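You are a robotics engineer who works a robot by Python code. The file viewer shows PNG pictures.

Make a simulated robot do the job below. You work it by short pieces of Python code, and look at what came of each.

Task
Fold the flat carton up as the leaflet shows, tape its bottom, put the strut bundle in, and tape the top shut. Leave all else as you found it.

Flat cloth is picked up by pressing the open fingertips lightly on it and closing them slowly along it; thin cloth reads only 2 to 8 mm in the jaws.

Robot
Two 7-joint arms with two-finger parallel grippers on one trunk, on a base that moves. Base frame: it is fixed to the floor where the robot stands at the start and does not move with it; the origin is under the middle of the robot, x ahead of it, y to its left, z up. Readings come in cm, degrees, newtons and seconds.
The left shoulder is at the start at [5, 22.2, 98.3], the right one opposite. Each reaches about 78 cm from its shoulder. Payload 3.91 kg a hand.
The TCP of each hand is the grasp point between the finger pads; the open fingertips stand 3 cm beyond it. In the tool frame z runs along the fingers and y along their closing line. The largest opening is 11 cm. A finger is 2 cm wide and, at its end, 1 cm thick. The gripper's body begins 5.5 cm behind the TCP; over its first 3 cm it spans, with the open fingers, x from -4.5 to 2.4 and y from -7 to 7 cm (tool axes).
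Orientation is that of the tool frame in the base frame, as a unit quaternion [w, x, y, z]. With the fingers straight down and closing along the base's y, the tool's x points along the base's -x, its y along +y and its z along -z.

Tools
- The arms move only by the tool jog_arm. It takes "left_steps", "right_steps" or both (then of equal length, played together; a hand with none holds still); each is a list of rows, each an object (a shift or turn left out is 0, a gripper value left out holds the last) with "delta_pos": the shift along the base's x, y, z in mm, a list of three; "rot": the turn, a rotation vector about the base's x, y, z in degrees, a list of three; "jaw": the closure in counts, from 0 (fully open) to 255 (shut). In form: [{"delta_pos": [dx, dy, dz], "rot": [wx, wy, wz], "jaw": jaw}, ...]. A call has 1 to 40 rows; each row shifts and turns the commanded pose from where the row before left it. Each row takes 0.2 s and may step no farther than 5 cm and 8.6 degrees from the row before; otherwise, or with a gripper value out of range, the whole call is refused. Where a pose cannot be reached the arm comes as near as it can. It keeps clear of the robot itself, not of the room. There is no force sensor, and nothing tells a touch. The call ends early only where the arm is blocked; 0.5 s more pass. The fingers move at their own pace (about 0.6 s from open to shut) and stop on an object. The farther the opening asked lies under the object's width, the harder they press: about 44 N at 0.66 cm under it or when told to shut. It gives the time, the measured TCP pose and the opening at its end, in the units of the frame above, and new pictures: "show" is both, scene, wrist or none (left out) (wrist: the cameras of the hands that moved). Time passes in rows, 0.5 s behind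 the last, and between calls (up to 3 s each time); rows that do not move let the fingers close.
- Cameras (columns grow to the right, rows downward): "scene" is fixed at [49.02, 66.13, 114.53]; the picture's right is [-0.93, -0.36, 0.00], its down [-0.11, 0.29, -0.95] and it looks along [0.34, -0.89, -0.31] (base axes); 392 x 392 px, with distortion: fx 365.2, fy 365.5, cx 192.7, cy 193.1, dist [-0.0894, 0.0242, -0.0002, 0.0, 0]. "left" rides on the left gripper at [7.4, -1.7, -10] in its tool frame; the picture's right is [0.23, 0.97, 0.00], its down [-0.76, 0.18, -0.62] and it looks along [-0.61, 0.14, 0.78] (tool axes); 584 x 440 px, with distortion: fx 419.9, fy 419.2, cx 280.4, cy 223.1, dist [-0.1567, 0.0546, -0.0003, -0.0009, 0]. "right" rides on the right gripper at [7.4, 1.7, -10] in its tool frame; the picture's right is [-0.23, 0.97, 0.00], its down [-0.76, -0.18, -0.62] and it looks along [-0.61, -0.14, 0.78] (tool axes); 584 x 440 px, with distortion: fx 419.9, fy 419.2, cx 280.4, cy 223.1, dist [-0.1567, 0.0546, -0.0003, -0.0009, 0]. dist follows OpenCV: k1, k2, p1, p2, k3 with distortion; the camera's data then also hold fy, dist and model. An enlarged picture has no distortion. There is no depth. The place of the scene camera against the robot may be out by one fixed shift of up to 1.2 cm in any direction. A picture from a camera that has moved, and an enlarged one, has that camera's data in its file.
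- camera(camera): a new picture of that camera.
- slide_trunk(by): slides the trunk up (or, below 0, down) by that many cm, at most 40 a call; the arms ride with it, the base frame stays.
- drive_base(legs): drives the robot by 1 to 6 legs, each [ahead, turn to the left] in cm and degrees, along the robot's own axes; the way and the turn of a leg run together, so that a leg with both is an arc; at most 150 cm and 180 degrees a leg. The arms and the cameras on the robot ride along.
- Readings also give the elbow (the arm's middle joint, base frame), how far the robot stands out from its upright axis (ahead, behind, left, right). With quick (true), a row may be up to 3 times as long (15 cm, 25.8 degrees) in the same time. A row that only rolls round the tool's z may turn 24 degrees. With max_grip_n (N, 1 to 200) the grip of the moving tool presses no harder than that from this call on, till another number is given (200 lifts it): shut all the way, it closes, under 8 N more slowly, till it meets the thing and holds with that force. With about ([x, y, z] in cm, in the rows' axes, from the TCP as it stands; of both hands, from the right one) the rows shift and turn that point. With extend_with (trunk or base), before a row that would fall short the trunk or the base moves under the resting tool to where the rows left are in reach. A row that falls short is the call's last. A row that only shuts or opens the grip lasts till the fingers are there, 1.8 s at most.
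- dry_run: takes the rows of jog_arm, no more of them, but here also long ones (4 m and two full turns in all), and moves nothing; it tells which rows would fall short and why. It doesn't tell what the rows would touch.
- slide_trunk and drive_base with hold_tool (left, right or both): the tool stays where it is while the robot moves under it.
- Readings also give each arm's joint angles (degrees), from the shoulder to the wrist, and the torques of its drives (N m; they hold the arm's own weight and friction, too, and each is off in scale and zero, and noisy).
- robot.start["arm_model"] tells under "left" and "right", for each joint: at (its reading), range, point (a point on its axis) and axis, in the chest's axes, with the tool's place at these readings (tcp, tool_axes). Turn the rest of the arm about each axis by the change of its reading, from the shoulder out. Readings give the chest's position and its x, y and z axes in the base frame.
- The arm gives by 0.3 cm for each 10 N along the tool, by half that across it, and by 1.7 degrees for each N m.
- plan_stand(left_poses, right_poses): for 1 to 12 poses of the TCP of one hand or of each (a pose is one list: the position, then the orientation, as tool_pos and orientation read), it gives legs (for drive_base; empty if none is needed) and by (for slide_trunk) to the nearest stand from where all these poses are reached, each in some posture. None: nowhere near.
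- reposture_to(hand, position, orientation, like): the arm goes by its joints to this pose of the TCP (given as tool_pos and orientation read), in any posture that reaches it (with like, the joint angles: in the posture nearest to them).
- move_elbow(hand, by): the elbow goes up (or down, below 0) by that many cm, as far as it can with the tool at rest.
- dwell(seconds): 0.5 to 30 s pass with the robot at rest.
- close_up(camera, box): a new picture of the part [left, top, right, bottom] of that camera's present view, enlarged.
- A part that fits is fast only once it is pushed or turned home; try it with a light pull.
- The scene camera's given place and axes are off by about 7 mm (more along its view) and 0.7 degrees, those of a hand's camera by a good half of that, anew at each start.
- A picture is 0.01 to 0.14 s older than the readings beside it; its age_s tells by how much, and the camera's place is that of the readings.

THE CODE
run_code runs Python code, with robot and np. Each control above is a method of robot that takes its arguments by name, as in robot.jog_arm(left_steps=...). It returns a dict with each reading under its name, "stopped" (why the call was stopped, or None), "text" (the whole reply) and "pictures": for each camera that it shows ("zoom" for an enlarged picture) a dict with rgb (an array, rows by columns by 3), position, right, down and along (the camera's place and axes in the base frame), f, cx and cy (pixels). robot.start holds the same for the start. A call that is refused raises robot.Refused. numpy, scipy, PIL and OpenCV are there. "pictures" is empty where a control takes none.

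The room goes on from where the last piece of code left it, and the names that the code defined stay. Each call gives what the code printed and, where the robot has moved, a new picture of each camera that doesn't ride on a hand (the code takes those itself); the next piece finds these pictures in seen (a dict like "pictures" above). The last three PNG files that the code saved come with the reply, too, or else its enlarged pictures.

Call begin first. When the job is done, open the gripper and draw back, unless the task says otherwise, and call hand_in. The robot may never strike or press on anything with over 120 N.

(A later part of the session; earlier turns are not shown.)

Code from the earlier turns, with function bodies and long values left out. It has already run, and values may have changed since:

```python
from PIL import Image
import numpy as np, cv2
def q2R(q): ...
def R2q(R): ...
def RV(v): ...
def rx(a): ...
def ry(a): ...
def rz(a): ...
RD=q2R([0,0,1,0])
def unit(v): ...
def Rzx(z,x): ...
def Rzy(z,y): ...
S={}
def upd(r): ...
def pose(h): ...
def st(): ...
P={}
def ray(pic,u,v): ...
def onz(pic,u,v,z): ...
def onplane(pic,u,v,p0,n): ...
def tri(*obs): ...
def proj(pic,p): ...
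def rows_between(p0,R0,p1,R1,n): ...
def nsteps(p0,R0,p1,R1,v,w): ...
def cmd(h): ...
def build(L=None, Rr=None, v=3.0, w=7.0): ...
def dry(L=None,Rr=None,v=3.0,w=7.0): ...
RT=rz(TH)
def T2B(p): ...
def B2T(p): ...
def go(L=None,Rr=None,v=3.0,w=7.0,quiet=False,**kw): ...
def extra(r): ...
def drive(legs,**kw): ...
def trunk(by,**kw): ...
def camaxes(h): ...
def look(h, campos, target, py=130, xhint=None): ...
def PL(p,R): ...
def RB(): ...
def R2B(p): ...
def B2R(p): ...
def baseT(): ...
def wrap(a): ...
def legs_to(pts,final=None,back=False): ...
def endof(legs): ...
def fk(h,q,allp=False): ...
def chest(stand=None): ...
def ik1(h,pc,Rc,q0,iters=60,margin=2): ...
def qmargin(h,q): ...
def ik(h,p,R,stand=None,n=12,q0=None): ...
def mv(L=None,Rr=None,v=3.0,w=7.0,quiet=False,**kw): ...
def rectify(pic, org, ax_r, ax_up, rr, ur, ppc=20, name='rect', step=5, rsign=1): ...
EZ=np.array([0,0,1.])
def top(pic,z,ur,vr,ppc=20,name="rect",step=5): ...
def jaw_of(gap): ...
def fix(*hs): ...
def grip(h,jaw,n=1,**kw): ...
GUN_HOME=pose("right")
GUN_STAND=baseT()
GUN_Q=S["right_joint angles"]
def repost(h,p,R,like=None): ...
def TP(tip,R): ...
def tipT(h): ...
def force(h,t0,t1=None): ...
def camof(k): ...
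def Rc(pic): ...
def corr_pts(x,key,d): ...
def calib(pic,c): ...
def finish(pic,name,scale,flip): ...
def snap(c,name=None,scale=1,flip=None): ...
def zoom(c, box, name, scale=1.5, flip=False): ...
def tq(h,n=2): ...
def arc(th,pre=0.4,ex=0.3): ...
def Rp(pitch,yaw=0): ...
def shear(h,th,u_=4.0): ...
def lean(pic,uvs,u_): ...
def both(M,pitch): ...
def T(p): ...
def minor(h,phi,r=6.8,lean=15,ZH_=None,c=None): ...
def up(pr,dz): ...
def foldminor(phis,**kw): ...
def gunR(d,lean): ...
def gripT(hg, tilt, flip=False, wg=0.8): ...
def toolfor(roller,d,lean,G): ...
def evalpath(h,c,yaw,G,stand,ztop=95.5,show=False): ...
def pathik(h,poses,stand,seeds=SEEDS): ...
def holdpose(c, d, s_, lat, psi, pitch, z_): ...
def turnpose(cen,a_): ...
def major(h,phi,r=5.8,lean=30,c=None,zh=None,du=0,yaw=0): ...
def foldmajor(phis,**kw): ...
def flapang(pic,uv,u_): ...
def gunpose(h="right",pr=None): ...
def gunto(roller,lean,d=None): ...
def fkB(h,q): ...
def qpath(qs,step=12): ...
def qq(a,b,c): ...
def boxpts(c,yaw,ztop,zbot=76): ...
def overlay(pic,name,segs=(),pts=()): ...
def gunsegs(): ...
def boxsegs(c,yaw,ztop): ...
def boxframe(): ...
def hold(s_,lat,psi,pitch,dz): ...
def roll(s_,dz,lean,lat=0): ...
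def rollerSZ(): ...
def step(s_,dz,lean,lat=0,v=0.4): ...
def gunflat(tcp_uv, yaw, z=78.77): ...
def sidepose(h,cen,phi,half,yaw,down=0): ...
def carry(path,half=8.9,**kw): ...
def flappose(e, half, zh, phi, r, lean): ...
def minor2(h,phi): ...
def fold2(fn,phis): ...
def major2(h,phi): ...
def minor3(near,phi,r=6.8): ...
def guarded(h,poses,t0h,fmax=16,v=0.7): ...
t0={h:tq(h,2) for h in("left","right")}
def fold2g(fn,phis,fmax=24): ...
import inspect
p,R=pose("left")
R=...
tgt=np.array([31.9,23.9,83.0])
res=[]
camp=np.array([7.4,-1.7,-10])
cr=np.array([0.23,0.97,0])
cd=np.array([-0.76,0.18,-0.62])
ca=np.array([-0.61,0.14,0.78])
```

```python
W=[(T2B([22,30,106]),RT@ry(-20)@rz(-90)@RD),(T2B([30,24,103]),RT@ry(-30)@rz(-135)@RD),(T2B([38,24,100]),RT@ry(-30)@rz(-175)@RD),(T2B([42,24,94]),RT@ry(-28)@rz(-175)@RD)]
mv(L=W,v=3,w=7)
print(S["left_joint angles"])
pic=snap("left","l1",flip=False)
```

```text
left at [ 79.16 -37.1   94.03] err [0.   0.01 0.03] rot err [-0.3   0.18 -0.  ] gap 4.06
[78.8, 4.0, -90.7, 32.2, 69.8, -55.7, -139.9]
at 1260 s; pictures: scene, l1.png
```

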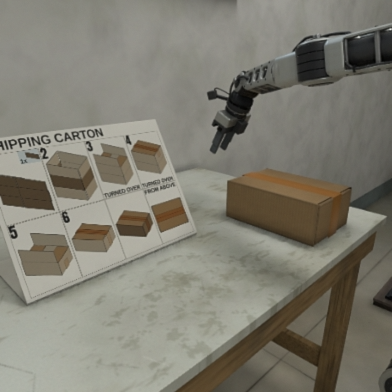

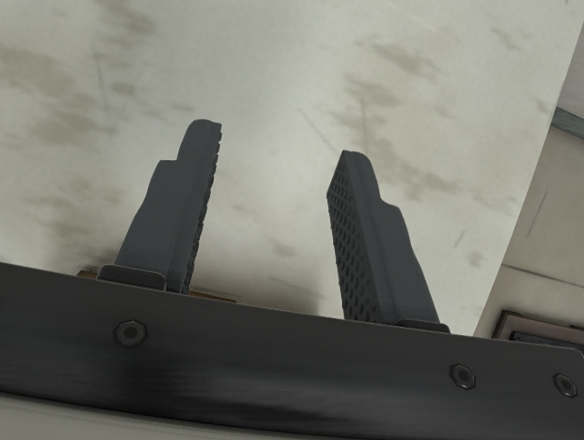

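```python
mv(L=[(T2B([36.8,24,94]),RT@ry(-9)@rz(-172)@RD,0)],v=2,w=5)
print(S["left_joint angles"])
pic=snap("left","l1",flip=False,scale=1.5)
```

```text
left at [ 74.39 -35.02  94.15] err [-0.03 -0.05  0.15] rot err [-0.36  0.21  0.23] gap 10.99
[79.8, 2.2, -85.8, 28.4, 78.0, -74.7, -144.5]
at 1262 s; pictures: scene, l1.png
```

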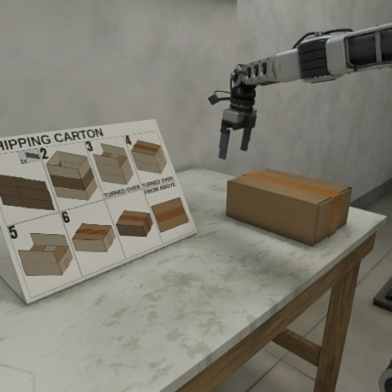

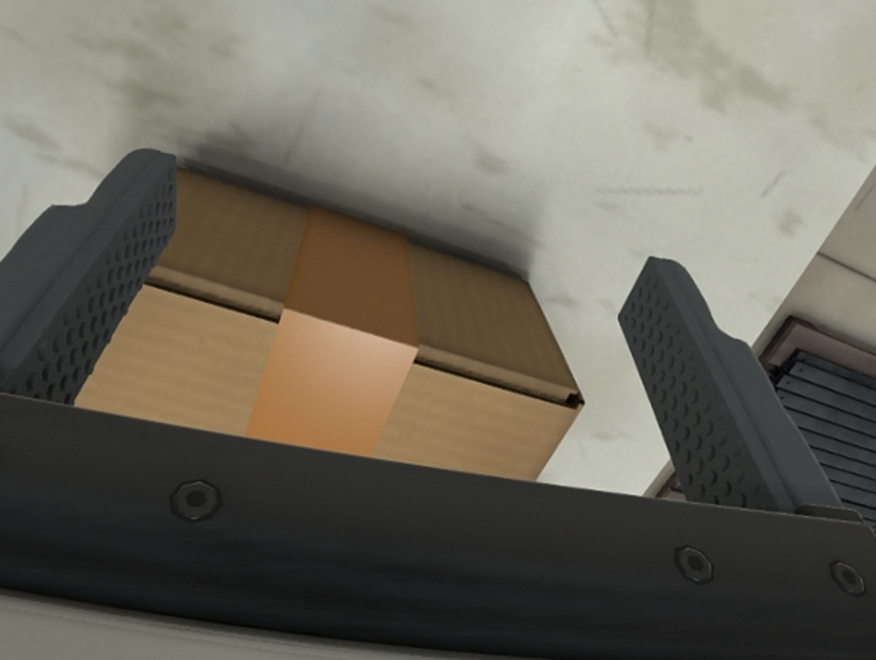

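```python
W=[(T2B([35,24,102]),RT@ry(-15)@rz(-165)@RD),(T2B([26,26,106]),RT@ry(-20)@rz(-110)@RD),(T2B([14,38,110]),RT@ry(-15)@rz(-50)@RD),(R2B([33,36,112]),RT@ry(-10)@rz(-10)@RD)]
mv(L=W,v=3,w=7)
print(S["left_joint angles"])
drive(legs_to([(-42,14,True),(-42,82),(-37,82)],0))
print(B2T(pose("left")[0]),B2T(pose("right")[0]))
```

```text
left at [ 57.5    0.72 111.96] err [ 0.34 -0.   -0.04] rot err [ 0.15 -0.23 -0.  ] gap 10.99
[79.8, 88.8, -60.6, 127.0, 95.0, -97.5, 28.5]
base 30.06 46.63 -26.3 table [-37.21  80.12] -2.0 stopped None 
[ -2.62 114.99 111.94] [ -9.24  31.51 117.89]
at 1281 s; pictures: scene
```

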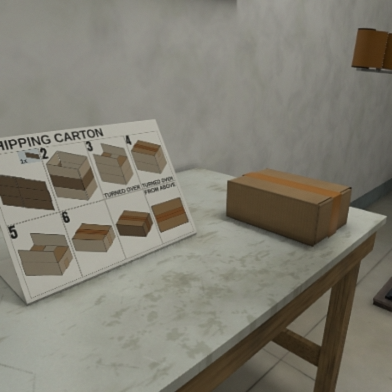

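```python
pP,RP=gunflat((17,78),-81.5)
print(B2T(pP),(RT.T@RP).round(2))
p,R=pose("right")
mv(Rr=[(T2B([2,55,113]),RP),(pP+EZ*24,RP)],v=3,w=6)
print(S["right_joint angles"])
trunk(108-chest()[0][2])
print(B2T(pose("right")[0]),B2T(pose("left")[0]))
mv(Rr=[(pP+EZ*4,RP)],v=2,w=5); fix("right")
print(S["right_joint angles"], (RT.T@gunpose()[1]).round(3))
zoom("scene",[0,200,200,392],"z1")
snap("right","r1")
```

```text
[17.   78.   79.74] [[ 0.14 -0.99 -0.06]
 [-0.9  -0.15  0.41]
 [-0.42 -0.   -0.91]]
right at [ 78.4   22.44 103.74] err [-0.19  0.05  0.  ] rot err [-0.24  0.15  0.11] gap 2.18
[84.5, 14.6, -81.5, 61.9, 101.8, -79.3, -55.5]
chest [30.21, 46.73, 107.91] stopped None 
[16.8  77.98 89.67] [ -2.39 114.97  97.89]
right at [78.71 22.49 83.77] err [0.12 0.1  0.03] rot err [-0.02 -0.14  0.13] gap 2.18
right at [78.56 22.24 83.64] err [-0.03 -0.15 -0.1 ] rot err [ 0.21  0.27 -0.35] gap 2.18
[78.4, 13.7, -82.6, 59.1, 99.1, -74.6, -58.7] [[ 0.14  0.99  0.01]
 [-0.99  0.14 -0.  ]
 [-0.   -0.01  1.  ]]
at 1289 s; pictures: scene, z1.png, r1.png
```

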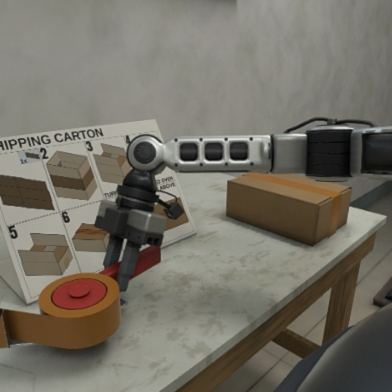

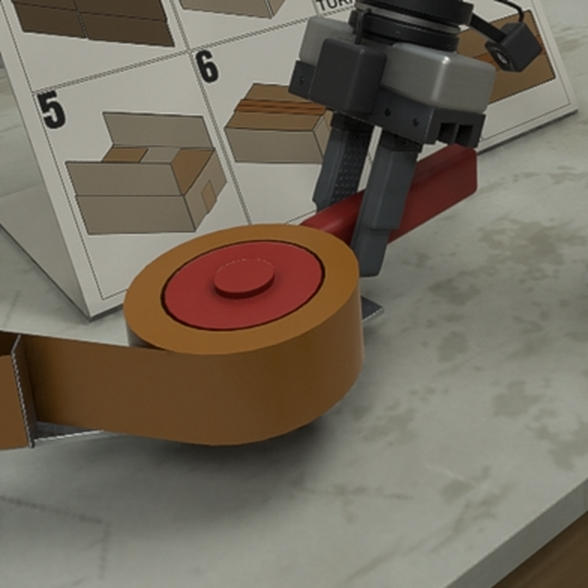

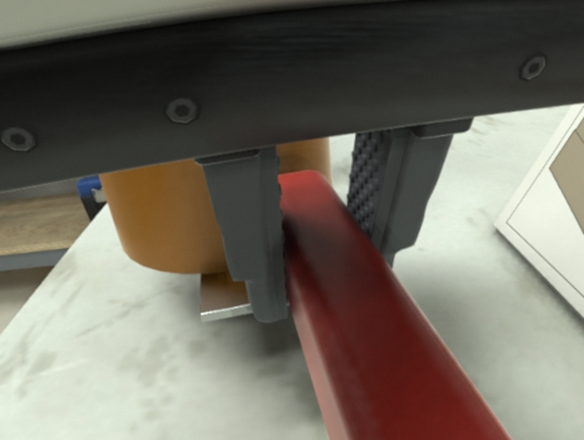

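```python
mv(Rr=[(pP+EZ*1.2,RP)],v=1,w=3)
t0["right"]=tq("right",3)
for dz in (0.6,0.3,0.0,-0.2,-0.4):
    go(Rr=[(pP+EZ*dz,RP)],v=0.3,w=3,quiet=True)
    F=force("right",t0["right"]); g0,Rg_=gunpose()
    print(dz,F.round(1),B2T(pose("right")[0]),B2T(g0),(RT.T@Rg_)[2].round(3))
    if F[2]>6: break
zoom("scene",[0,200,200,392],"z1")
```

```text
right at [78.43 22.28 80.98] err [-0.16 -0.11  0.04] rot err [ 0.21  0.27 -0.35] gap 2.18
0.6 [-1.3 -2.   1.5] [16.92 77.86 80.39] [17.3  97.93 79.45] [-0.   -0.01  1.  ]
0.3 [-1.  -1.8  1.6] [16.84 77.93 80.06] [17.22 98.01 79.12] [-0.   -0.01  1.  ]
0.0 [-0.3  0.6  1. ] [16.85 77.93 79.97] [17.21 98.01 79.1 ] [-0.01  0.    1.  ]
-0.2 [ 0.8 -0.8  7. ] [16.98 77.95 79.66] [17.35 98.03 78.83] [-0.01 -0.    1.  ]
at 1294 s; pictures: scene, z1.png
```

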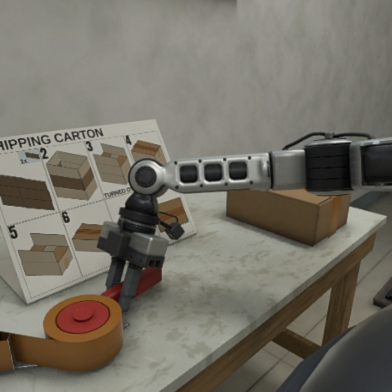

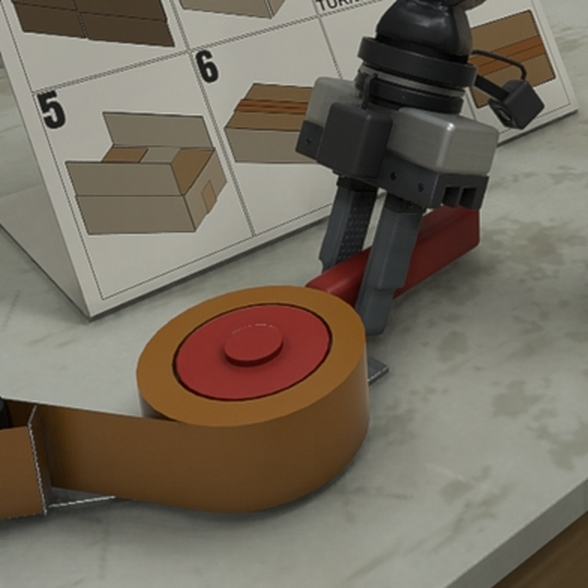

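```python
go(Rr=[(pP+EZ*(-0.08),RP)],v=0.3,w=3,quiet=True)
GPARK=gunpose(); print(B2T(GPARK[0]))
grip("right",jaw_of(5.0))
p,R=pose("right")
mv(Rr=[(p-R[:,2]*5+EZ*1,RP)],v=1.5,w=4)
print(GUN_HOME)
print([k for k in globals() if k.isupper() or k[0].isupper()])
import os,glob
print(sorted(glob.glob("*.png")))
zoom("scene",[0,200,200,392],"z1")
```

```text
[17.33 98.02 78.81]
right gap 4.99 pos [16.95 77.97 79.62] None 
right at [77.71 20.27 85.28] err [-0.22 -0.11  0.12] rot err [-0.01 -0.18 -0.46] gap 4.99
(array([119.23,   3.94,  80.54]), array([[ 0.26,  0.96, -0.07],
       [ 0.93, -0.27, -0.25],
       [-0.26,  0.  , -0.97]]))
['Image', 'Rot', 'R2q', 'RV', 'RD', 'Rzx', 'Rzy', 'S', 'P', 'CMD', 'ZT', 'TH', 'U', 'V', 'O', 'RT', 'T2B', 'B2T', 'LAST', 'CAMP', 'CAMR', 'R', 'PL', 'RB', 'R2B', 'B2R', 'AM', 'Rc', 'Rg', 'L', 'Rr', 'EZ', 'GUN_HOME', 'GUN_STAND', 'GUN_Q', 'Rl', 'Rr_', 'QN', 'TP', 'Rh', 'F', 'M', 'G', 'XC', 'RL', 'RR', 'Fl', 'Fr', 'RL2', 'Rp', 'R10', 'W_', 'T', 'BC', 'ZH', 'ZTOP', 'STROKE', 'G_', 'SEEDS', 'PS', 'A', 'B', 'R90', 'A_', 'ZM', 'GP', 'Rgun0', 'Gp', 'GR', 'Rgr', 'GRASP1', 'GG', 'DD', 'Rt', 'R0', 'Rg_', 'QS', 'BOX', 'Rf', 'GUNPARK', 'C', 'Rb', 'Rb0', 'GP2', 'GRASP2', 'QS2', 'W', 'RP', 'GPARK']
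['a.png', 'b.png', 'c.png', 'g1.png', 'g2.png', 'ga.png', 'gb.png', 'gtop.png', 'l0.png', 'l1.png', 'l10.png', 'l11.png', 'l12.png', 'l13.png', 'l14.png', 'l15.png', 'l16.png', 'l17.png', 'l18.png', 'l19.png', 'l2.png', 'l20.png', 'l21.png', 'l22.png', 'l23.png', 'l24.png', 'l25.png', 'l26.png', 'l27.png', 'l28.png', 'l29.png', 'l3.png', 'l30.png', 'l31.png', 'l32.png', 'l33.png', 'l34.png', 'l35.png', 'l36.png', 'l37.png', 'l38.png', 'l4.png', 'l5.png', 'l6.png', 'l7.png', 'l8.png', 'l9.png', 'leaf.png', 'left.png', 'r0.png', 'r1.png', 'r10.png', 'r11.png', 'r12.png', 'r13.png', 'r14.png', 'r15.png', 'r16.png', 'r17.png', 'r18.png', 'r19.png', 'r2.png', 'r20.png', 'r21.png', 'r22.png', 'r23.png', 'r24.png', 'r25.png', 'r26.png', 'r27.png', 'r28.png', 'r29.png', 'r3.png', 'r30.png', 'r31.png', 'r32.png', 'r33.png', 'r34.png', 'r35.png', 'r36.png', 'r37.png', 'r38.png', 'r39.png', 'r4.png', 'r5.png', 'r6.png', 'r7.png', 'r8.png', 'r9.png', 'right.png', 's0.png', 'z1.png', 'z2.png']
at 1297 s; pictures: scene, z1.png
```

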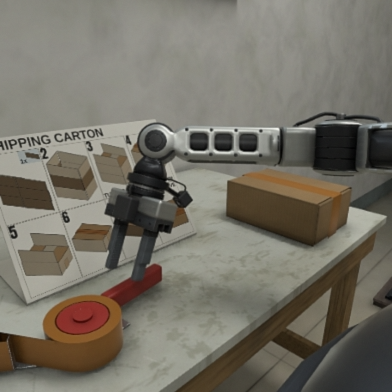

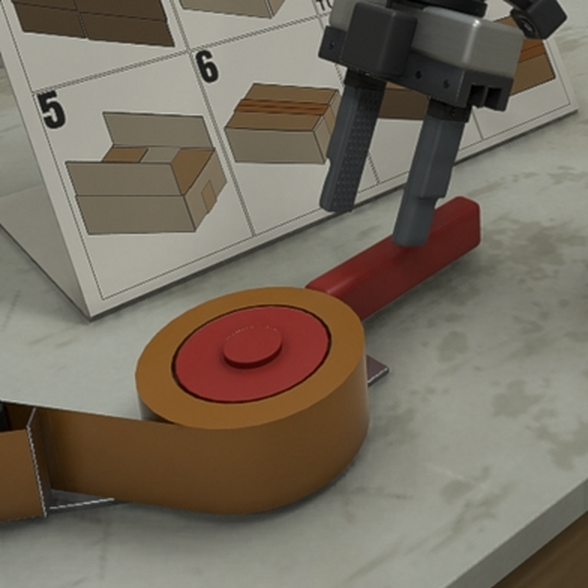

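```python
print(GUN_STAND,GUN_Q, B2T(GUN_HOME[0]), (RT.T@GUN_HOME[1]).round(2))
import time
fs=sorted(glob.glob("*.png"),key=os.path.getmtime)
print([(f,int(os.path.getmtime(f)-os.path.getmtime(fs[0]))) for f in fs])
print(os.getcwd())
print(type(P), list(P.keys()) if isinstance(P,dict) else None)
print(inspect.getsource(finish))
Rh_=GUN_HOME[1]
g0,Rg_=GPARK
pG=g0+Rg_@np.array([19.3,-3.22,0]); pG[2]=80.54
print(B2T(pG))
for s_ in ik("right",pG,Rh_,n=12): print(round(s_[0]),s_[1].round(0),B2T(s_[2]).round(0))
```

```text
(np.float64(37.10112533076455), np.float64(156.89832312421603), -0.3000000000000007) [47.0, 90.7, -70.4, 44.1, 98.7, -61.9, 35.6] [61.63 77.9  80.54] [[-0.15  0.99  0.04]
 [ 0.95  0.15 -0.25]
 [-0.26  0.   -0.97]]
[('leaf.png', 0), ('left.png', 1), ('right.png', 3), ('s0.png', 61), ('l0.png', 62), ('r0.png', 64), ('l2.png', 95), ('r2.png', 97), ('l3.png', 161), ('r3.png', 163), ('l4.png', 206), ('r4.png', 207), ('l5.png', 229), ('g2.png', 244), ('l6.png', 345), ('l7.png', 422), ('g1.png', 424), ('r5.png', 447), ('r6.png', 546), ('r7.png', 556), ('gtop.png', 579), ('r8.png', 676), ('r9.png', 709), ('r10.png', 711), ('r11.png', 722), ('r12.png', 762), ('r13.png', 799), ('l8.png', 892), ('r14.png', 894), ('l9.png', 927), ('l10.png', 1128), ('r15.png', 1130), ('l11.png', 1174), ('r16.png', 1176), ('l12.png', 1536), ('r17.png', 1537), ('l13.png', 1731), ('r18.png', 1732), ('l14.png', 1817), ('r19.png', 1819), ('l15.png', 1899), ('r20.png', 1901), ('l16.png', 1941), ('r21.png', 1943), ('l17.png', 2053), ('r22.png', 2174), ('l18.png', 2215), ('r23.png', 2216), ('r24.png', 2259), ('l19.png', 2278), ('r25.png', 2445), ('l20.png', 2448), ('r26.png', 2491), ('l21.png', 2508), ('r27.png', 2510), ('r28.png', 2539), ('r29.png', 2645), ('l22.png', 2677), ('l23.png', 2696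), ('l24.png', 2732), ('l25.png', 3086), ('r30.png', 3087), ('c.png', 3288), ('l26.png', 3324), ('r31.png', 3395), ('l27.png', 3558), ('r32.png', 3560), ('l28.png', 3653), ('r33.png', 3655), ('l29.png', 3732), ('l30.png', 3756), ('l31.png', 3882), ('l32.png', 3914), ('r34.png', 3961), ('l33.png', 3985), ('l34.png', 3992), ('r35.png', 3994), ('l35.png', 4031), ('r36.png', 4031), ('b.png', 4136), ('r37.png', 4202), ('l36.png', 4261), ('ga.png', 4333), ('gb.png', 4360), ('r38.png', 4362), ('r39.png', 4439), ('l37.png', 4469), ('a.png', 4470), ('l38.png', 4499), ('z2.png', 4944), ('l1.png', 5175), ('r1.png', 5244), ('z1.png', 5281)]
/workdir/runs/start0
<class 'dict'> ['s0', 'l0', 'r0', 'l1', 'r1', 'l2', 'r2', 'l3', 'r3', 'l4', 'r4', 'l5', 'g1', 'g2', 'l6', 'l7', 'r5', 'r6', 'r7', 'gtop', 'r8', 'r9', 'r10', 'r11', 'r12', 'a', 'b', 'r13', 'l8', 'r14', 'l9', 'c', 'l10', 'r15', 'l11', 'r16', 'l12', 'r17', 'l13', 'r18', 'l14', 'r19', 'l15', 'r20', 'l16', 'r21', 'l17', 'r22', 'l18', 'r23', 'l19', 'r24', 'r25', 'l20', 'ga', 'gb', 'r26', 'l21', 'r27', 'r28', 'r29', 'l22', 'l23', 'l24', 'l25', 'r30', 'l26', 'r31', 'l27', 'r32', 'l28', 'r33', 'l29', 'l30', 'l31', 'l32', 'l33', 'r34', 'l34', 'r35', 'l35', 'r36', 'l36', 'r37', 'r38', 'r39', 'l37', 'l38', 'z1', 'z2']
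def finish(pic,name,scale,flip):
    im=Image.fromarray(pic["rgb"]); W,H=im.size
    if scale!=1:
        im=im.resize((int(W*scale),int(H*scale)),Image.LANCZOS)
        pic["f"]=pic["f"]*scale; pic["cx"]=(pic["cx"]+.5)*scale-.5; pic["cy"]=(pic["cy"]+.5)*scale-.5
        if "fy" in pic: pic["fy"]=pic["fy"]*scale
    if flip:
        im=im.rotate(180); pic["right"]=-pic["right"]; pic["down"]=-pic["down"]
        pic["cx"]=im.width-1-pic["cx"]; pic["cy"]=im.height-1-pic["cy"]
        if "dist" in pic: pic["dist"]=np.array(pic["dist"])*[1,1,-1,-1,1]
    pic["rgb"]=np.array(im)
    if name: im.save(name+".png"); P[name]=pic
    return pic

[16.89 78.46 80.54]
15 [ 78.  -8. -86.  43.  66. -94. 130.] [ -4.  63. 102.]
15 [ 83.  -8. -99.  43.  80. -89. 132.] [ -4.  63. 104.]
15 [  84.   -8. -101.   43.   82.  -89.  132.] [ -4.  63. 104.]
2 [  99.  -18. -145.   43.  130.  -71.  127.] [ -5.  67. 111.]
at 1297 s; pictures: none, as the robot has not moved
```

View /workdir/runs/start0/r6.png

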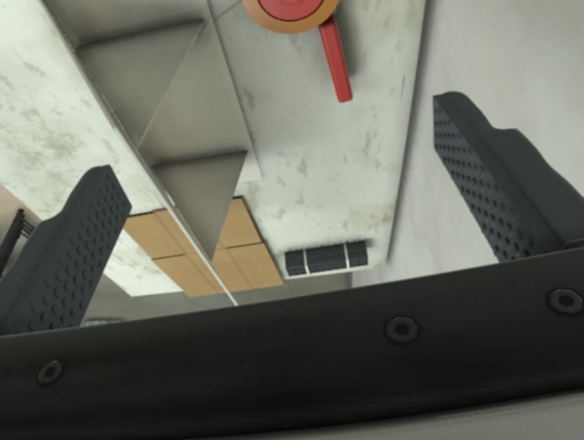

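View /workdir/runs/start0/r7.png

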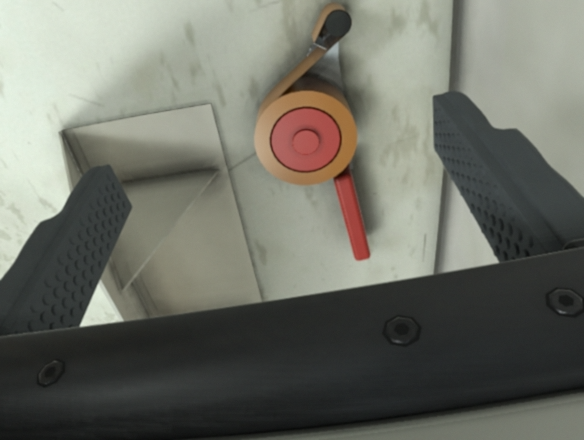

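View /workdir/runs/start0/r9.png

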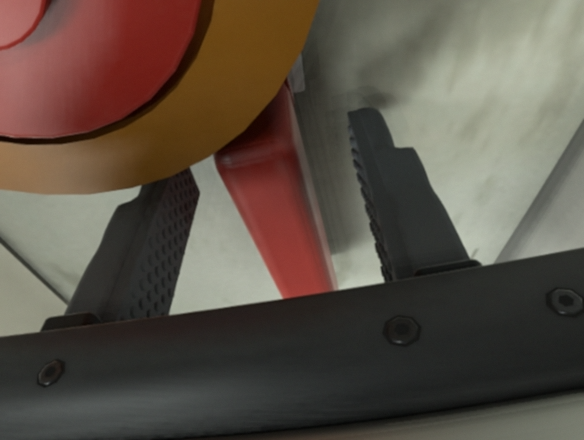

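```python
Rg0=RT@rz(-81.5)@ry(-15)@RD
p,R=pose("right")
W=[(T2B([15,76,95]),RT@rz(98.5)@ry(-10)@RD),(T2B([14,77,96]),RT@rz(40)@ry(-8)@RD),(T2B([14,78,96]),RT@rz(-20)@ry(-12)@RD),(pG-Rg0[:,2]*12,Rg0,jaw_of(6))]
mv(Rr=W,v=3,w=8)
fix("right")
print(S["right_joint angles"])
pic=snap("right","r1",flip=False)
```

```text
right at [79.5  25.67 92.12] err [-0.03 -0.17 -0.01] rot err [-0.41  0.2  -0.54] gap 5.98
right at [79.47 25.96 92.1 ] err [-0.06  0.12 -0.03] rot err [ 0.29 -0.23  0.09] gap 5.98
[96.4, -12.0, -97.5, 41.6, 89.8, -98.7, 131.8]
at 1304 s; pictures: scene, r1.png
```

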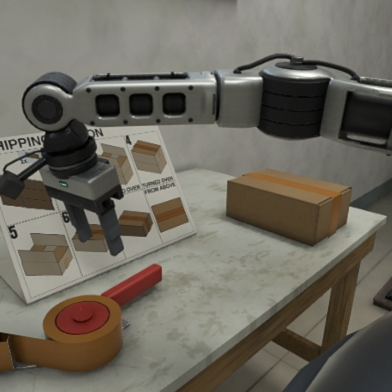

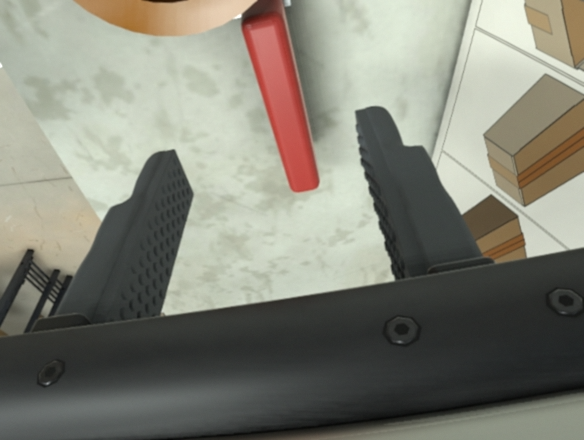

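```python
mv(Rr=[(pG-Rg0[:,2]*5,Rg0)],v=1.5,w=4); fix("right")
snap("right","ra",flip=False)
mv(Rr=[(pG,Rg0)],v=0.8,w=4)
pic=snap("right","rb",flip=False)
Image.fromarray(np.hstack([P["r9"]["rgb"],pic["rgb"]])).save("cmp.png")
print(B2T(P["r9"]["position"]),B2T(pic["position"]))
```

```text
right at [78.97 24.06 85.39] err [-0.07 -0.04  0.02] rot err [ 0.29 -0.23  0.09] gap 5.98
right at [78.93 24.18 85.29] err [-0.11  0.08 -0.08] rot err [0.03 0.33 0.26] gap 5.98
right at [78.67 22.92 80.53] err [-0.01  0.07 -0.01] rot err [0.03 0.31 0.1 ] gap 5.98
[62.08 87.28 88.05] [17.25 87.81 88.07]
at 1307 s; pictures: scene, ra.png, rb.png, cmp.png
```

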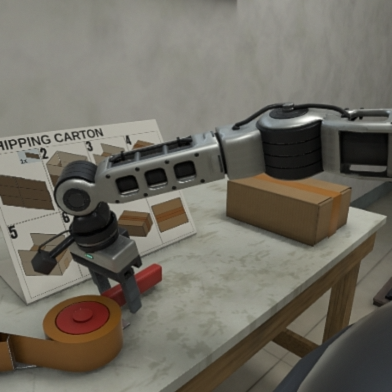

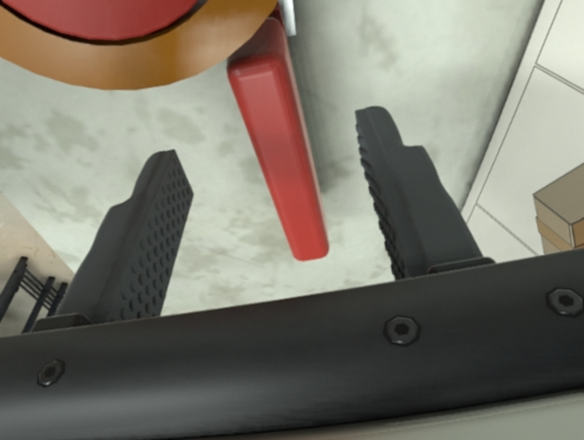

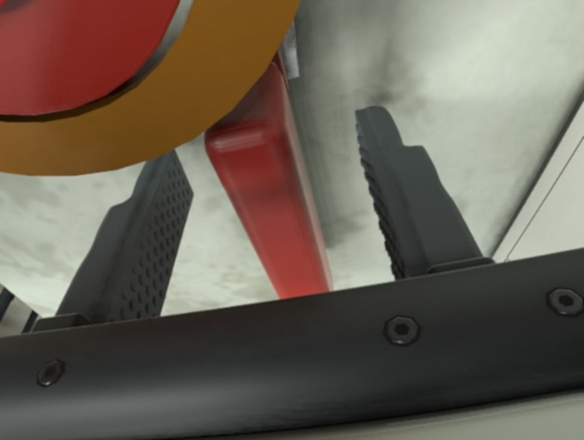

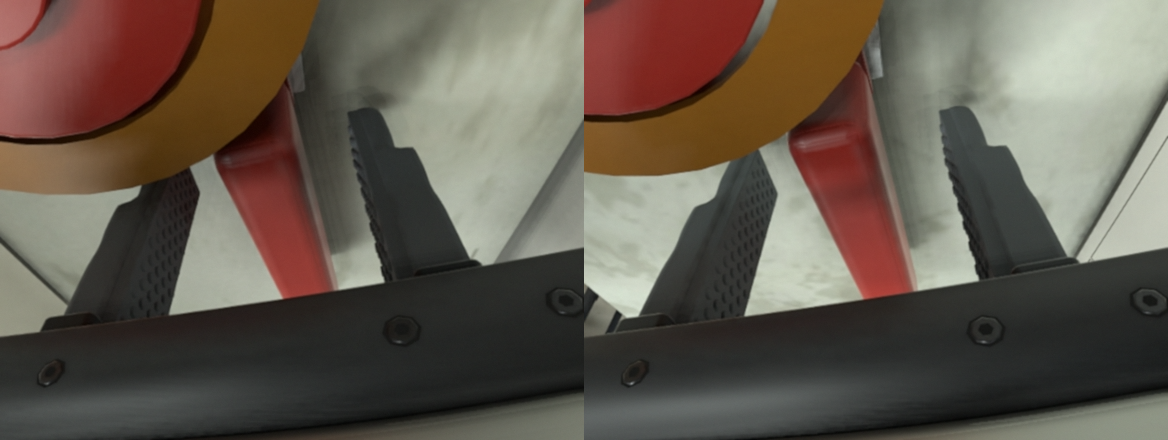

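```python
pG2=pG-Rg_[:,0]*0.4
mv(Rr=[(pG2,Rg0)],v=0.5,w=3)
grip("right",255)
upd(robot.dwell(seconds=0.5))
pgr=pose("right"); GGH=(Rg_.T@(pgr[0]-g0), Rg_.T@pgr[1]); print(GGH)
snap("right","ra",flip=False)
mv(Rr=[(pG2+EZ*4,Rg0)],v=1,w=3)
pic=snap("right","rb",flip=False)
zoom("scene",[0,200,200,392],"z1")
```

```text
right at [78.75 23.43 80.55] err [-0.04  0.19  0.01] rot err [0.03 0.33 0.26] gap 5.98
right gap 2.17 pos [16.71 79.02 80.54] None 
(array([18.7 , -3.33,  1.84]), array([[-0.96, -0.01,  0.26],
       [-0.01,  1.  ,  0.  ],
       [-0.26,  0.  , -0.96]]))
right at [78.79 23.24 84.35] err [-0.    0.   -0.19] rot err [-0.41  0.14  0.21] gap 2.17
at 1311 s; pictures: scene, ra.png, rb.png, z1.png
```

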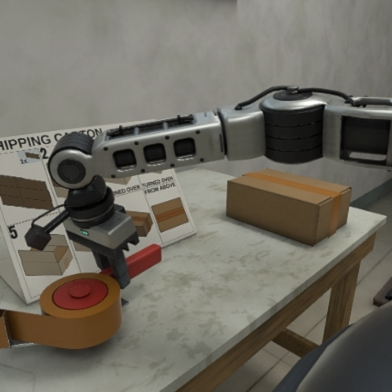

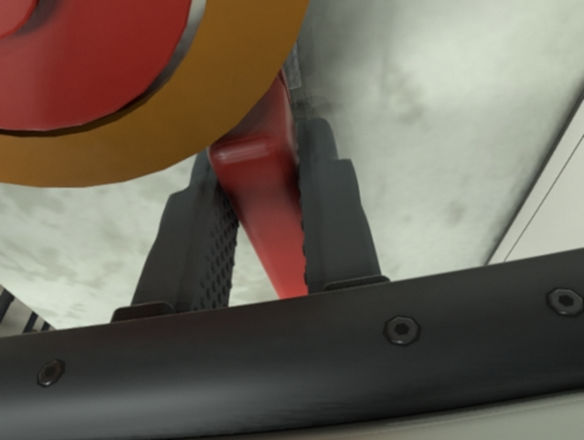

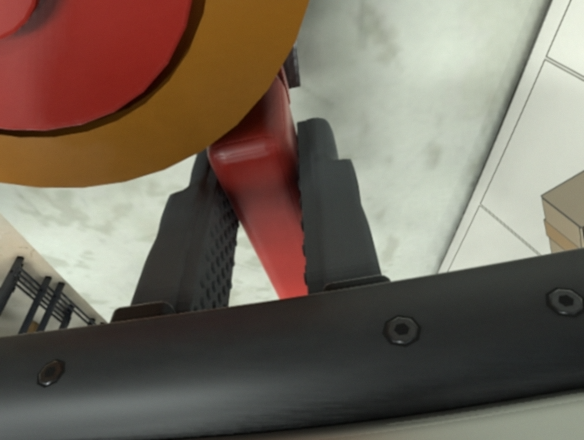

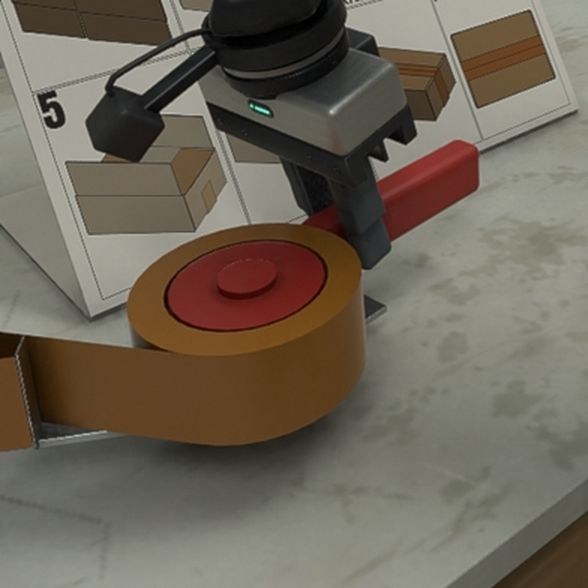

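```python
mv(Rr=[(T2B([12,77,101]),Rg0)],v=2,w=5)
trunk(120-chest()[0][2])
print(B2T(pose("right")[0]),B2T(pose("left")[0]))
Rr0=RB()@rz(-81.4)@ry(-15)@RD if callable(RB) else None
W=[(R2B([44,-30,114]),Rr0),(R2B([34,-50,114]),Rr0),(R2B([22,-58,114]),Rr0)]
mv(Rr=W,v=3,w=6)
print(S["right_joint angles"],B2R(S["right_elbow"]),B2R(S["left_elbow"]),B2R(pose("left")[0]),S["right_finger_gap"])
print({k:S[k] for k in S if "stand" in k or "out" in k})
pic=snap("right","rb",flip=False)
```

```text
right at [ 73.59  23.49 100.98] err [-0.03 -0.05 -0.02] rot err [-0.34  0.05  0.22] gap 2.17
chest [30.35, 46.71, 119.76] stopped None 
[ 12.09  77.03 112.87] [ -2.4  114.91 109.9 ]
right at [ 24.04 -15.15 114.11] err [-0.07 -0.02  0.11] rot err [0.29 0.02 0.13] gap 2.17
[80.5, 115.6, -60.1, 109.1, 86.4, -105.1, 73.5] [ -5.65 -49.87 122.95] [  7.91  52.18 120.52] [ 33.44  35.95 109.89] 2.17
{'stands out': [37.0, 29.3, 58.2, 61.3], "left joints allow a turn about the tool's z of": [200.0, -140.0], "right joints allow a turn about the tool's z of": [100.0, -240.0], 'right hand out of reach, approached as far as the arm can': "row 1 (row 1: the arm would meet the robot's body; short by 6.5 cm and 0.0 degrees)", 'left hand out of reach, approached as far as the arm can': 'row 4 (row 4: joint 4 at its end (1 is at the shoulder); short by 0.6 cm and 0.0 degrees)'}
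at 1321 s; pictures: scene, rb.png
```

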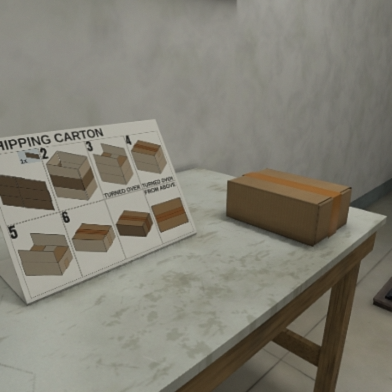

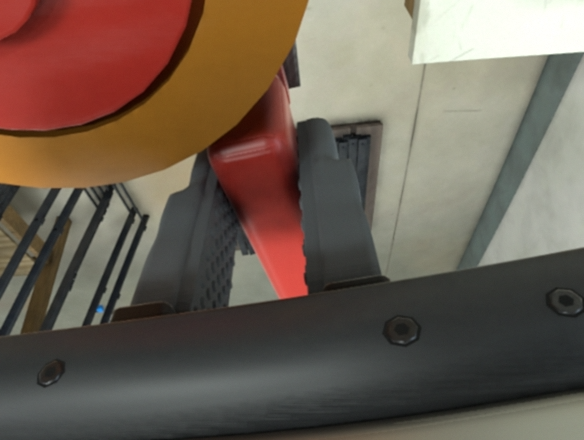

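```python
mv(L=[(R2B([30,42,118]),RB()@ry(-10)@RD)],v=3,w=6)
print(S["stands out"],B2R(S["left_elbow"]))
lg=legs_to([(-36,101),(-32,155)]); print(lg)
drive(lg)
snap("left","l1"); snap("right","r1")
print(B2T(pose("left")[0]),B2T(pose("right")[0]),S["right_finger_gap"])
```

```text
left at [ 75.43  70.91 117.94] err [-0.16 -0.06 -0.06] rot err [-0.34  0.19  0.17] gap 10.99
[33.4, 29.3, 58.1, 61.2] [  4.23  51.83 121.53]
[[0, 88.793535760152], [20.921207695852907, 0], [0, -1.0299305592108396], [54.147945482723536, 0]]
base 65.48 114.14 62.4 table [-32.71 156.22] 86.7 stopped None 
[-73.07 188.61 117.97] [ 26.1  174.34 114.11] 2.17
at 1331 s; pictures: scene, l1.png, r1.png
```

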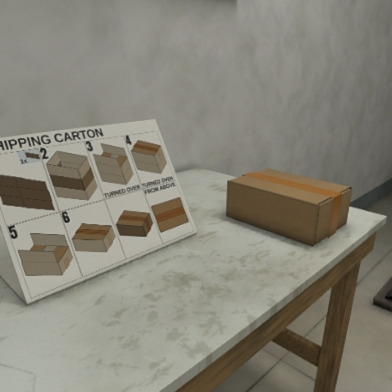

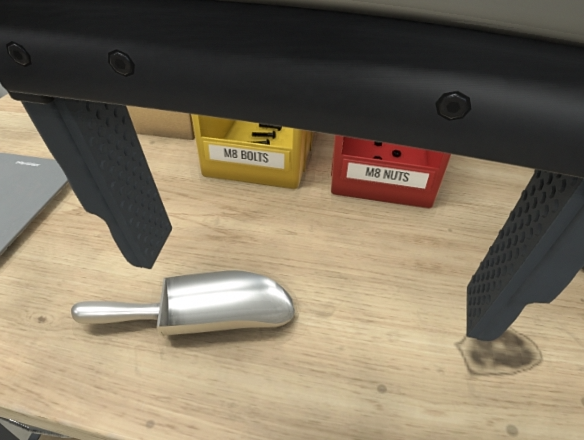

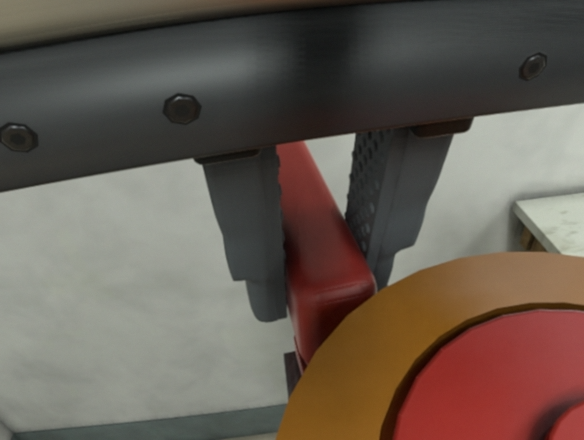

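```python
mv(L=[(R2B([32,36,122]),RB()@ry(-20)@RD)],v=3,w=6)
print(S["stands out"],B2R(S["left_elbow"]))
drive([[0,-30]])
snap("left","l1")
print(B2T(pose("left")[0]),B2T(S["left_elbow"]))
```

```text
left at [ 48.45 158.95 121.94] err [ 0.05 -0.23 -0.06] rot err [-0.09  0.16 -0.04] gap 10.99
[34.1, 29.3, 58.1, 61.2] [ 10.3   51.81 120.85]
base 64.8 114.23 32.6 table [-33.36 156.02] 56.900000000000006 stopped None 
[-45.37 202.32 121.8 ] [-70.71 193.49 120.98]
at 1334 s; pictures: scene, l1.png
```

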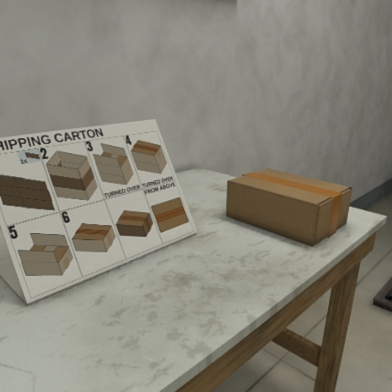

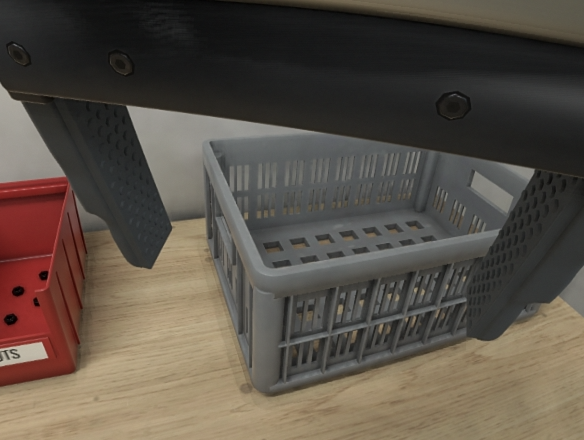

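```python
pic=P["l1"]
for zb in (85,90,95):
    b=onz(pic,272,395,zb); print(zb,B2T(b))
    zs=np.linspace(zb,zb+30,301); uv=proj(pic,[np.r_[b[:2],z] for z in zs]); i=np.argmin(abs(uv[:,1]-280)); print("top",zs[i],uv[i])
```

```text
85 [-39.25 220.82  85.  ]
top 103.1 [278.39 279.73]
90 [-40.41 217.6   90.  ]
top 106.0 [278.38 280.01]
95 [-41.58 214.39  95.  ]
top 108.9 [278.35 280.37]
at 1334 s; pictures: none, as the robot has not moved
```

```python
lg=legs_to([(2,159)],0); print(lg)
drive(lg)
print(B2T(pose("left")[0]),B2T(pose("right")[0]),S["right_finger_gap"])
mv(L=[(R2B([18,55,118]),RB()@rz(30)@RD)],v=3,w=6)
print(S["stands out"],B2R(S["left_elbow"]),S["left_joint angles"])
snap("right","r1",flip=False)
```

```text
[[0, -52.0899100066289], [35.486984520013145, 0], [0, -4.810089993371122]]
base 96.71 102.56 -24.3 table [  0.52 158.52] 0.0 stopped None 
[ 32.91 194.24 121.84] [ 22.42 100.76 114.15] 2.17
left at [135.58 145.28 117.97] err [-0.17  0.   -0.03] rot err [0.   0.   0.14] gap 10.99
[29.3, 29.3, 61.2, 61.3] [ -8.98  46.3  131.26] [57.0, 130.2, -46.0, 105.6, 115.0, -100.2, 16.0]
at 1342 s; pictures: scene, r1.png
```

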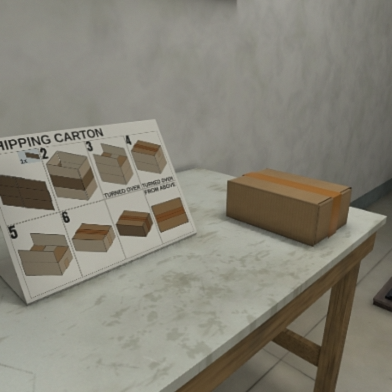

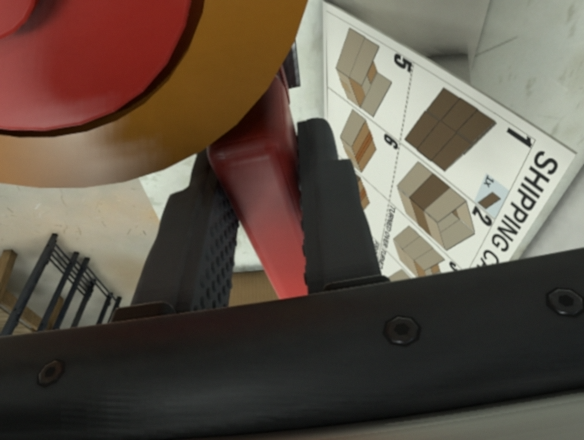

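```python
lg=legs_to([(37.0,157.0)],-0.3); print(lg)
drive(lg)
print(B2T(pose("left")[0]),B2T(pose("right")[0]),S["right_finger_gap"])
snap("right","r1",flip=False)
pH,RH=GUN_HOME
for dz in (33,20,14):
    out,cur=build(None,[(T2B([60,86,114]),RH),(pH+EZ*dz,RH)],4,7)
    print(dz,robot.dry_run(right_steps=out["right"])["text"][:400])
```

```text
[[0, -2.3715759365139206], [36.50390319345931, 0], [0, 2.0715759365139093]]
base 129.38 86.44 -24.5 table [ 36.93 157.27] -0.1999999999999993 stopped None 
[ 54.48 211.79 118.02] [ 58.18  99.08 114.18] 2.17
33 every row is in reach
20 every row is in reach
14 every row is in reach
at 1345 s; pictures: scene, r1.png
```

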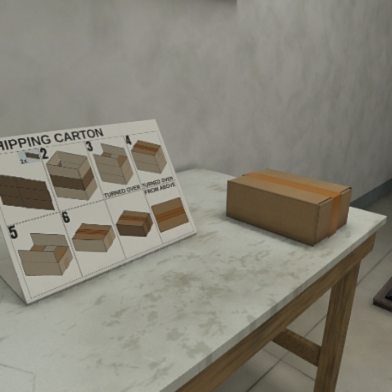

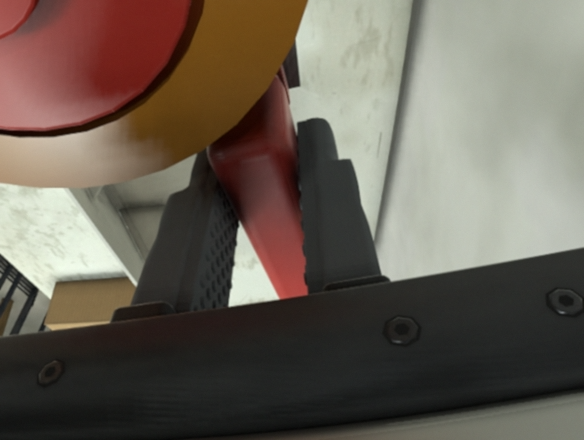

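```python
mv(Rr=[(T2B([60,86,114]),RH),(pH+EZ*33,RH)],v=2.5,w=5)
print(S["right_joint angles"],B2T(S["right_elbow"]),S["stands out"])
mv(Rr=[(pH+EZ*23,RH)],v=2,w=5)
print(S["right_joint angles"],B2T(S["right_elbow"]),S["stands out"])
snap("right","ra",flip=False)
trunk(106-chest()[0][2])
print(B2T(pose("right")[0]),S["right_joint angles"],B2T(S["right_elbow"]),S["stands out"],B2T(pose("left")[0]))
snap("right","rb",flip=False)
```

```text
right at [119.15   3.94 113.45] err [-0.08  0.   -0.09] rot err [-0.12 -0.4  -0.02] gap 2.17
[81.9, 80.0, -29.3, 34.6, 36.5, -101.6, 21.4] [ 47.88 106.   120.91] [30.9, 29.3, 61.1, 82.5]
right at [119.17   4.02 103.65] err [-0.06  0.08  0.11] rot err [-0.11 -0.23  0.03] gap 2.17
[44.7, 92.1, -43.4, 44.3, 81.9, -79.5, 34.4] [ 42.81 105.06 121.24] [30.8, 29.3, 61.1, 82.4]
chest [129.26, 86.55, 106.01] stopped None 
[61.48 77.85 89.32] [48.8, 91.9, -46.8, 44.1, 81.3, -79.7, 34.2] [ 42.69 105.5  106.85] [30.8, 29.3, 61.1, 82.4] [ 54.58 211.87 103.77]
at 1352 s; pictures: scene, ra.png, rb.png
```

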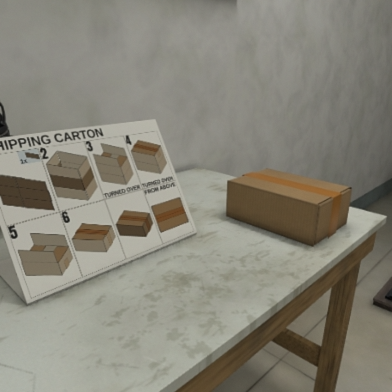

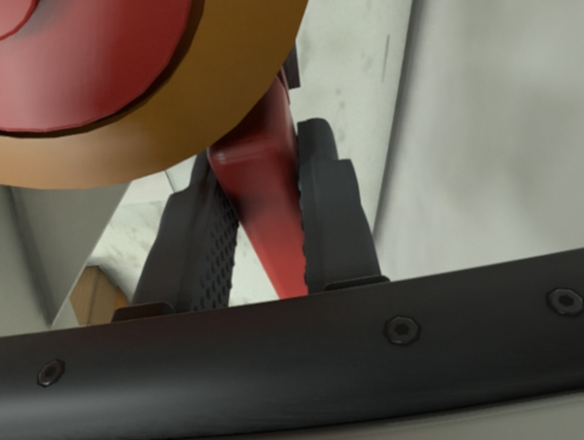

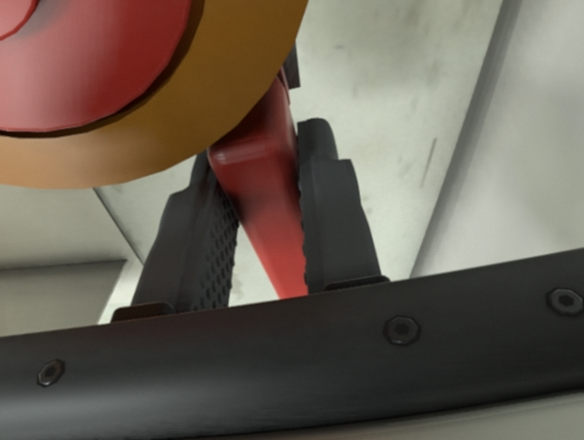

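```python
mv(Rr=[(pH+EZ*4,RH)],v=1,w=4)
print(S["right_joint angles"],B2T(S["right_elbow"]))
mv(Rr=[(pH+EZ*1.3,RH)],v=0.8,w=4); fix("right")
print(S["right_joint angles"],B2T(S["right_elbow"]))
t0["right"]=tq("right",3)
for dz in (0.7,0.4,0.15,-0.05,-0.25,-0.45):
    go(Rr=[(pH+EZ*dz,RH)],v=0.3,w=3,quiet=True)
    F=force("right",t0["right"])
    print(dz,F.round(1),B2T(pose("right")[0]))
    if F[2]>6: break
pic=snap("right","rb",flip=False)
Image.fromarray(np.hstack([P["r10"]["rgb"],pic["rgb"]])).save("cmp.png")
print(B2T(P["r10"]["position"]),B2T(pic["position"]))
```

```text
right at [119.33   4.05  84.64] err [0.1  0.11 0.1 ] rot err [ 0.01 -0.01 -0.07] gap 2.17
[42.6, 91.6, -53.8, 44.6, 90.2, -70.6, 35.8] [ 42.84 105.42 106.29]
right at [119.38   3.97  81.58] err [ 0.15  0.03 -0.26] rot err [ 0.08 -0.1  -0.06] gap 2.17
right at [119.1    3.98  82.  ] err [-0.13  0.04  0.16] rot err [ 0.1   0.06 -0.08] gap 2.17
[40.1, 89.9, -55.9, 42.7, 93.1, -66.8, 35.1] [ 43.63 105.28 105.53]
0.7 [0.  0.8 1.3] [61.49 77.88 81.32]
0.4 [ 0.5 -0.6 -1.5] [61.4  77.7  81.21]
0.15 [-0.3  1.2  0.6] [61.54 77.77 80.99]
-0.05 [-0.   1.4  1.5] [61.46 77.95 80.73]
-0.25 [ 0.1  0.  -1.2] [61.53 77.85 80.49]
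-0.45 [-0.4  1.6  3.3] [61.51 78.   80.53]
[62.09 87.3  88.06] [61.95 87.22 88.05]
at 1359 s; pictures: scene, rb.png, cmp.png
```

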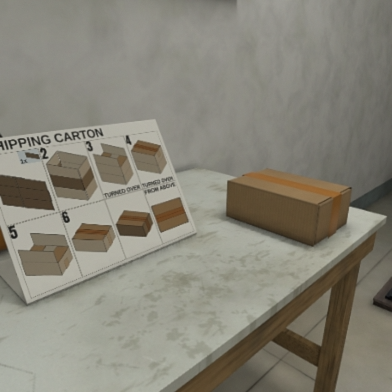

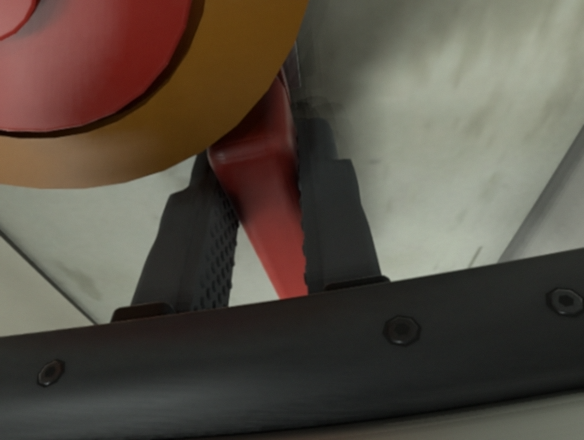

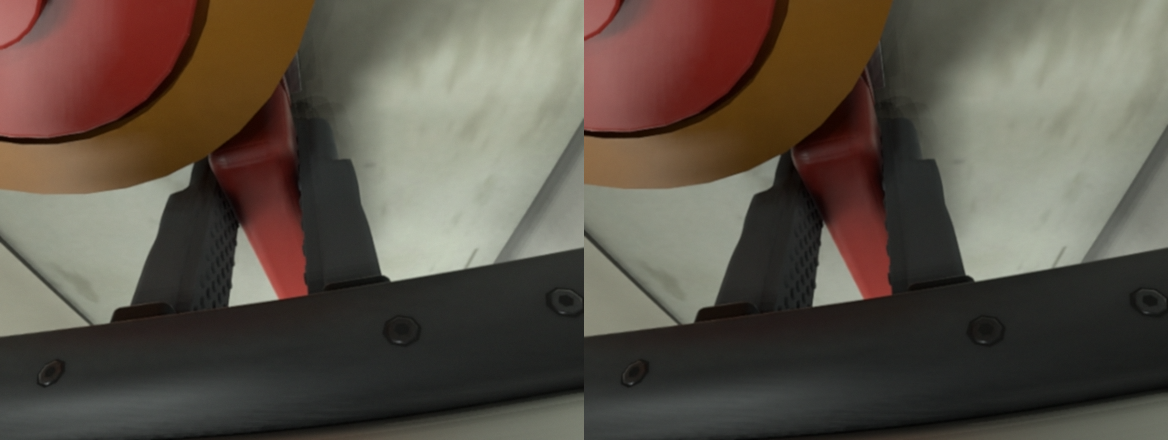

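```python
go(Rr=[(pH+EZ*(-0.3),RH)],v=0.3,w=3,quiet=True)
grip("right",jaw_of(5.5))
upd(robot.dwell(seconds=0.5))
mv(Rr=[(pH-RH[:,2]*7,RH)],v=1.2,w=4)
print(S["right_joint angles"],B2T(S["right_elbow"]))
trunk(120-chest()[0][2])
grip("right",0)
# same camera pose as the first look at the gun
r7=P["r7"]; pic=snap("right",None,flip=False)
A0=np.c_[pic["right"],pic["down"],pic["along"]]; A1=np.c_[r7["right"],r7["down"],r7["along"]]
p,R=pose("right"); D=A1@A0.T; u_,_,vt=np.linalg.svd(D); D=u_@vt
R7=D@R; p7=r7["position"]+D@(p-pic["position"]); print(B2T(p7),(RT.T@R7).round(2),B2T(p))
```

```text
right gap 5.45 pos [61.43 78.04 80.67] None 
right at [119.62   5.5   87.6 ] err [-0.08 -0.18  0.3 ] rot err [ 0.1   0.06 -0.08] gap 5.45
[40.0, 97.6, -50.9, 53.1, 91.5, -73.3, 39.9] [ 41.1  105.5  108.03]
chest [129.3, 86.54, 120.35] stopped None 
right gap 10.96 pos [ 61.31  79.55 102.08] None 
[ 56.73  97.96 111.89] [[-0.08  1.   -0.  ]
 [ 1.    0.08  0.05]
 [ 0.05  0.   -1.  ]] [ 61.31  79.55 102.08]
at 1367 s; pictures: scene
```

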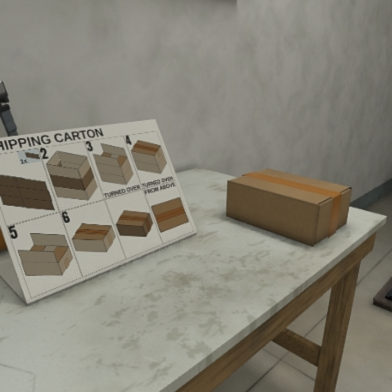

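```python
mv(Rr=[(T2B([60,86,112]),RH),(p7,R7)],v=2.5,w=5)
pic=snap("right","rb",flip=False)
Image.fromarray(np.hstack([P["r7"]["rgb"],pic["rgb"]])).save("cmp.png")
print(S["stands out"],B2T(S["right_elbow"]))
```

```text
right at [123.06  24.06 111.93] err [ 0.05 -0.17  0.04] rot err [ 0.05  0.19 -0.14] gap 10.96
[29.3, 29.3, 61.1, 65.0] [ 30.81 108.92 129.36]
at 1369 s; pictures: scene, rb.png, cmp.png
```

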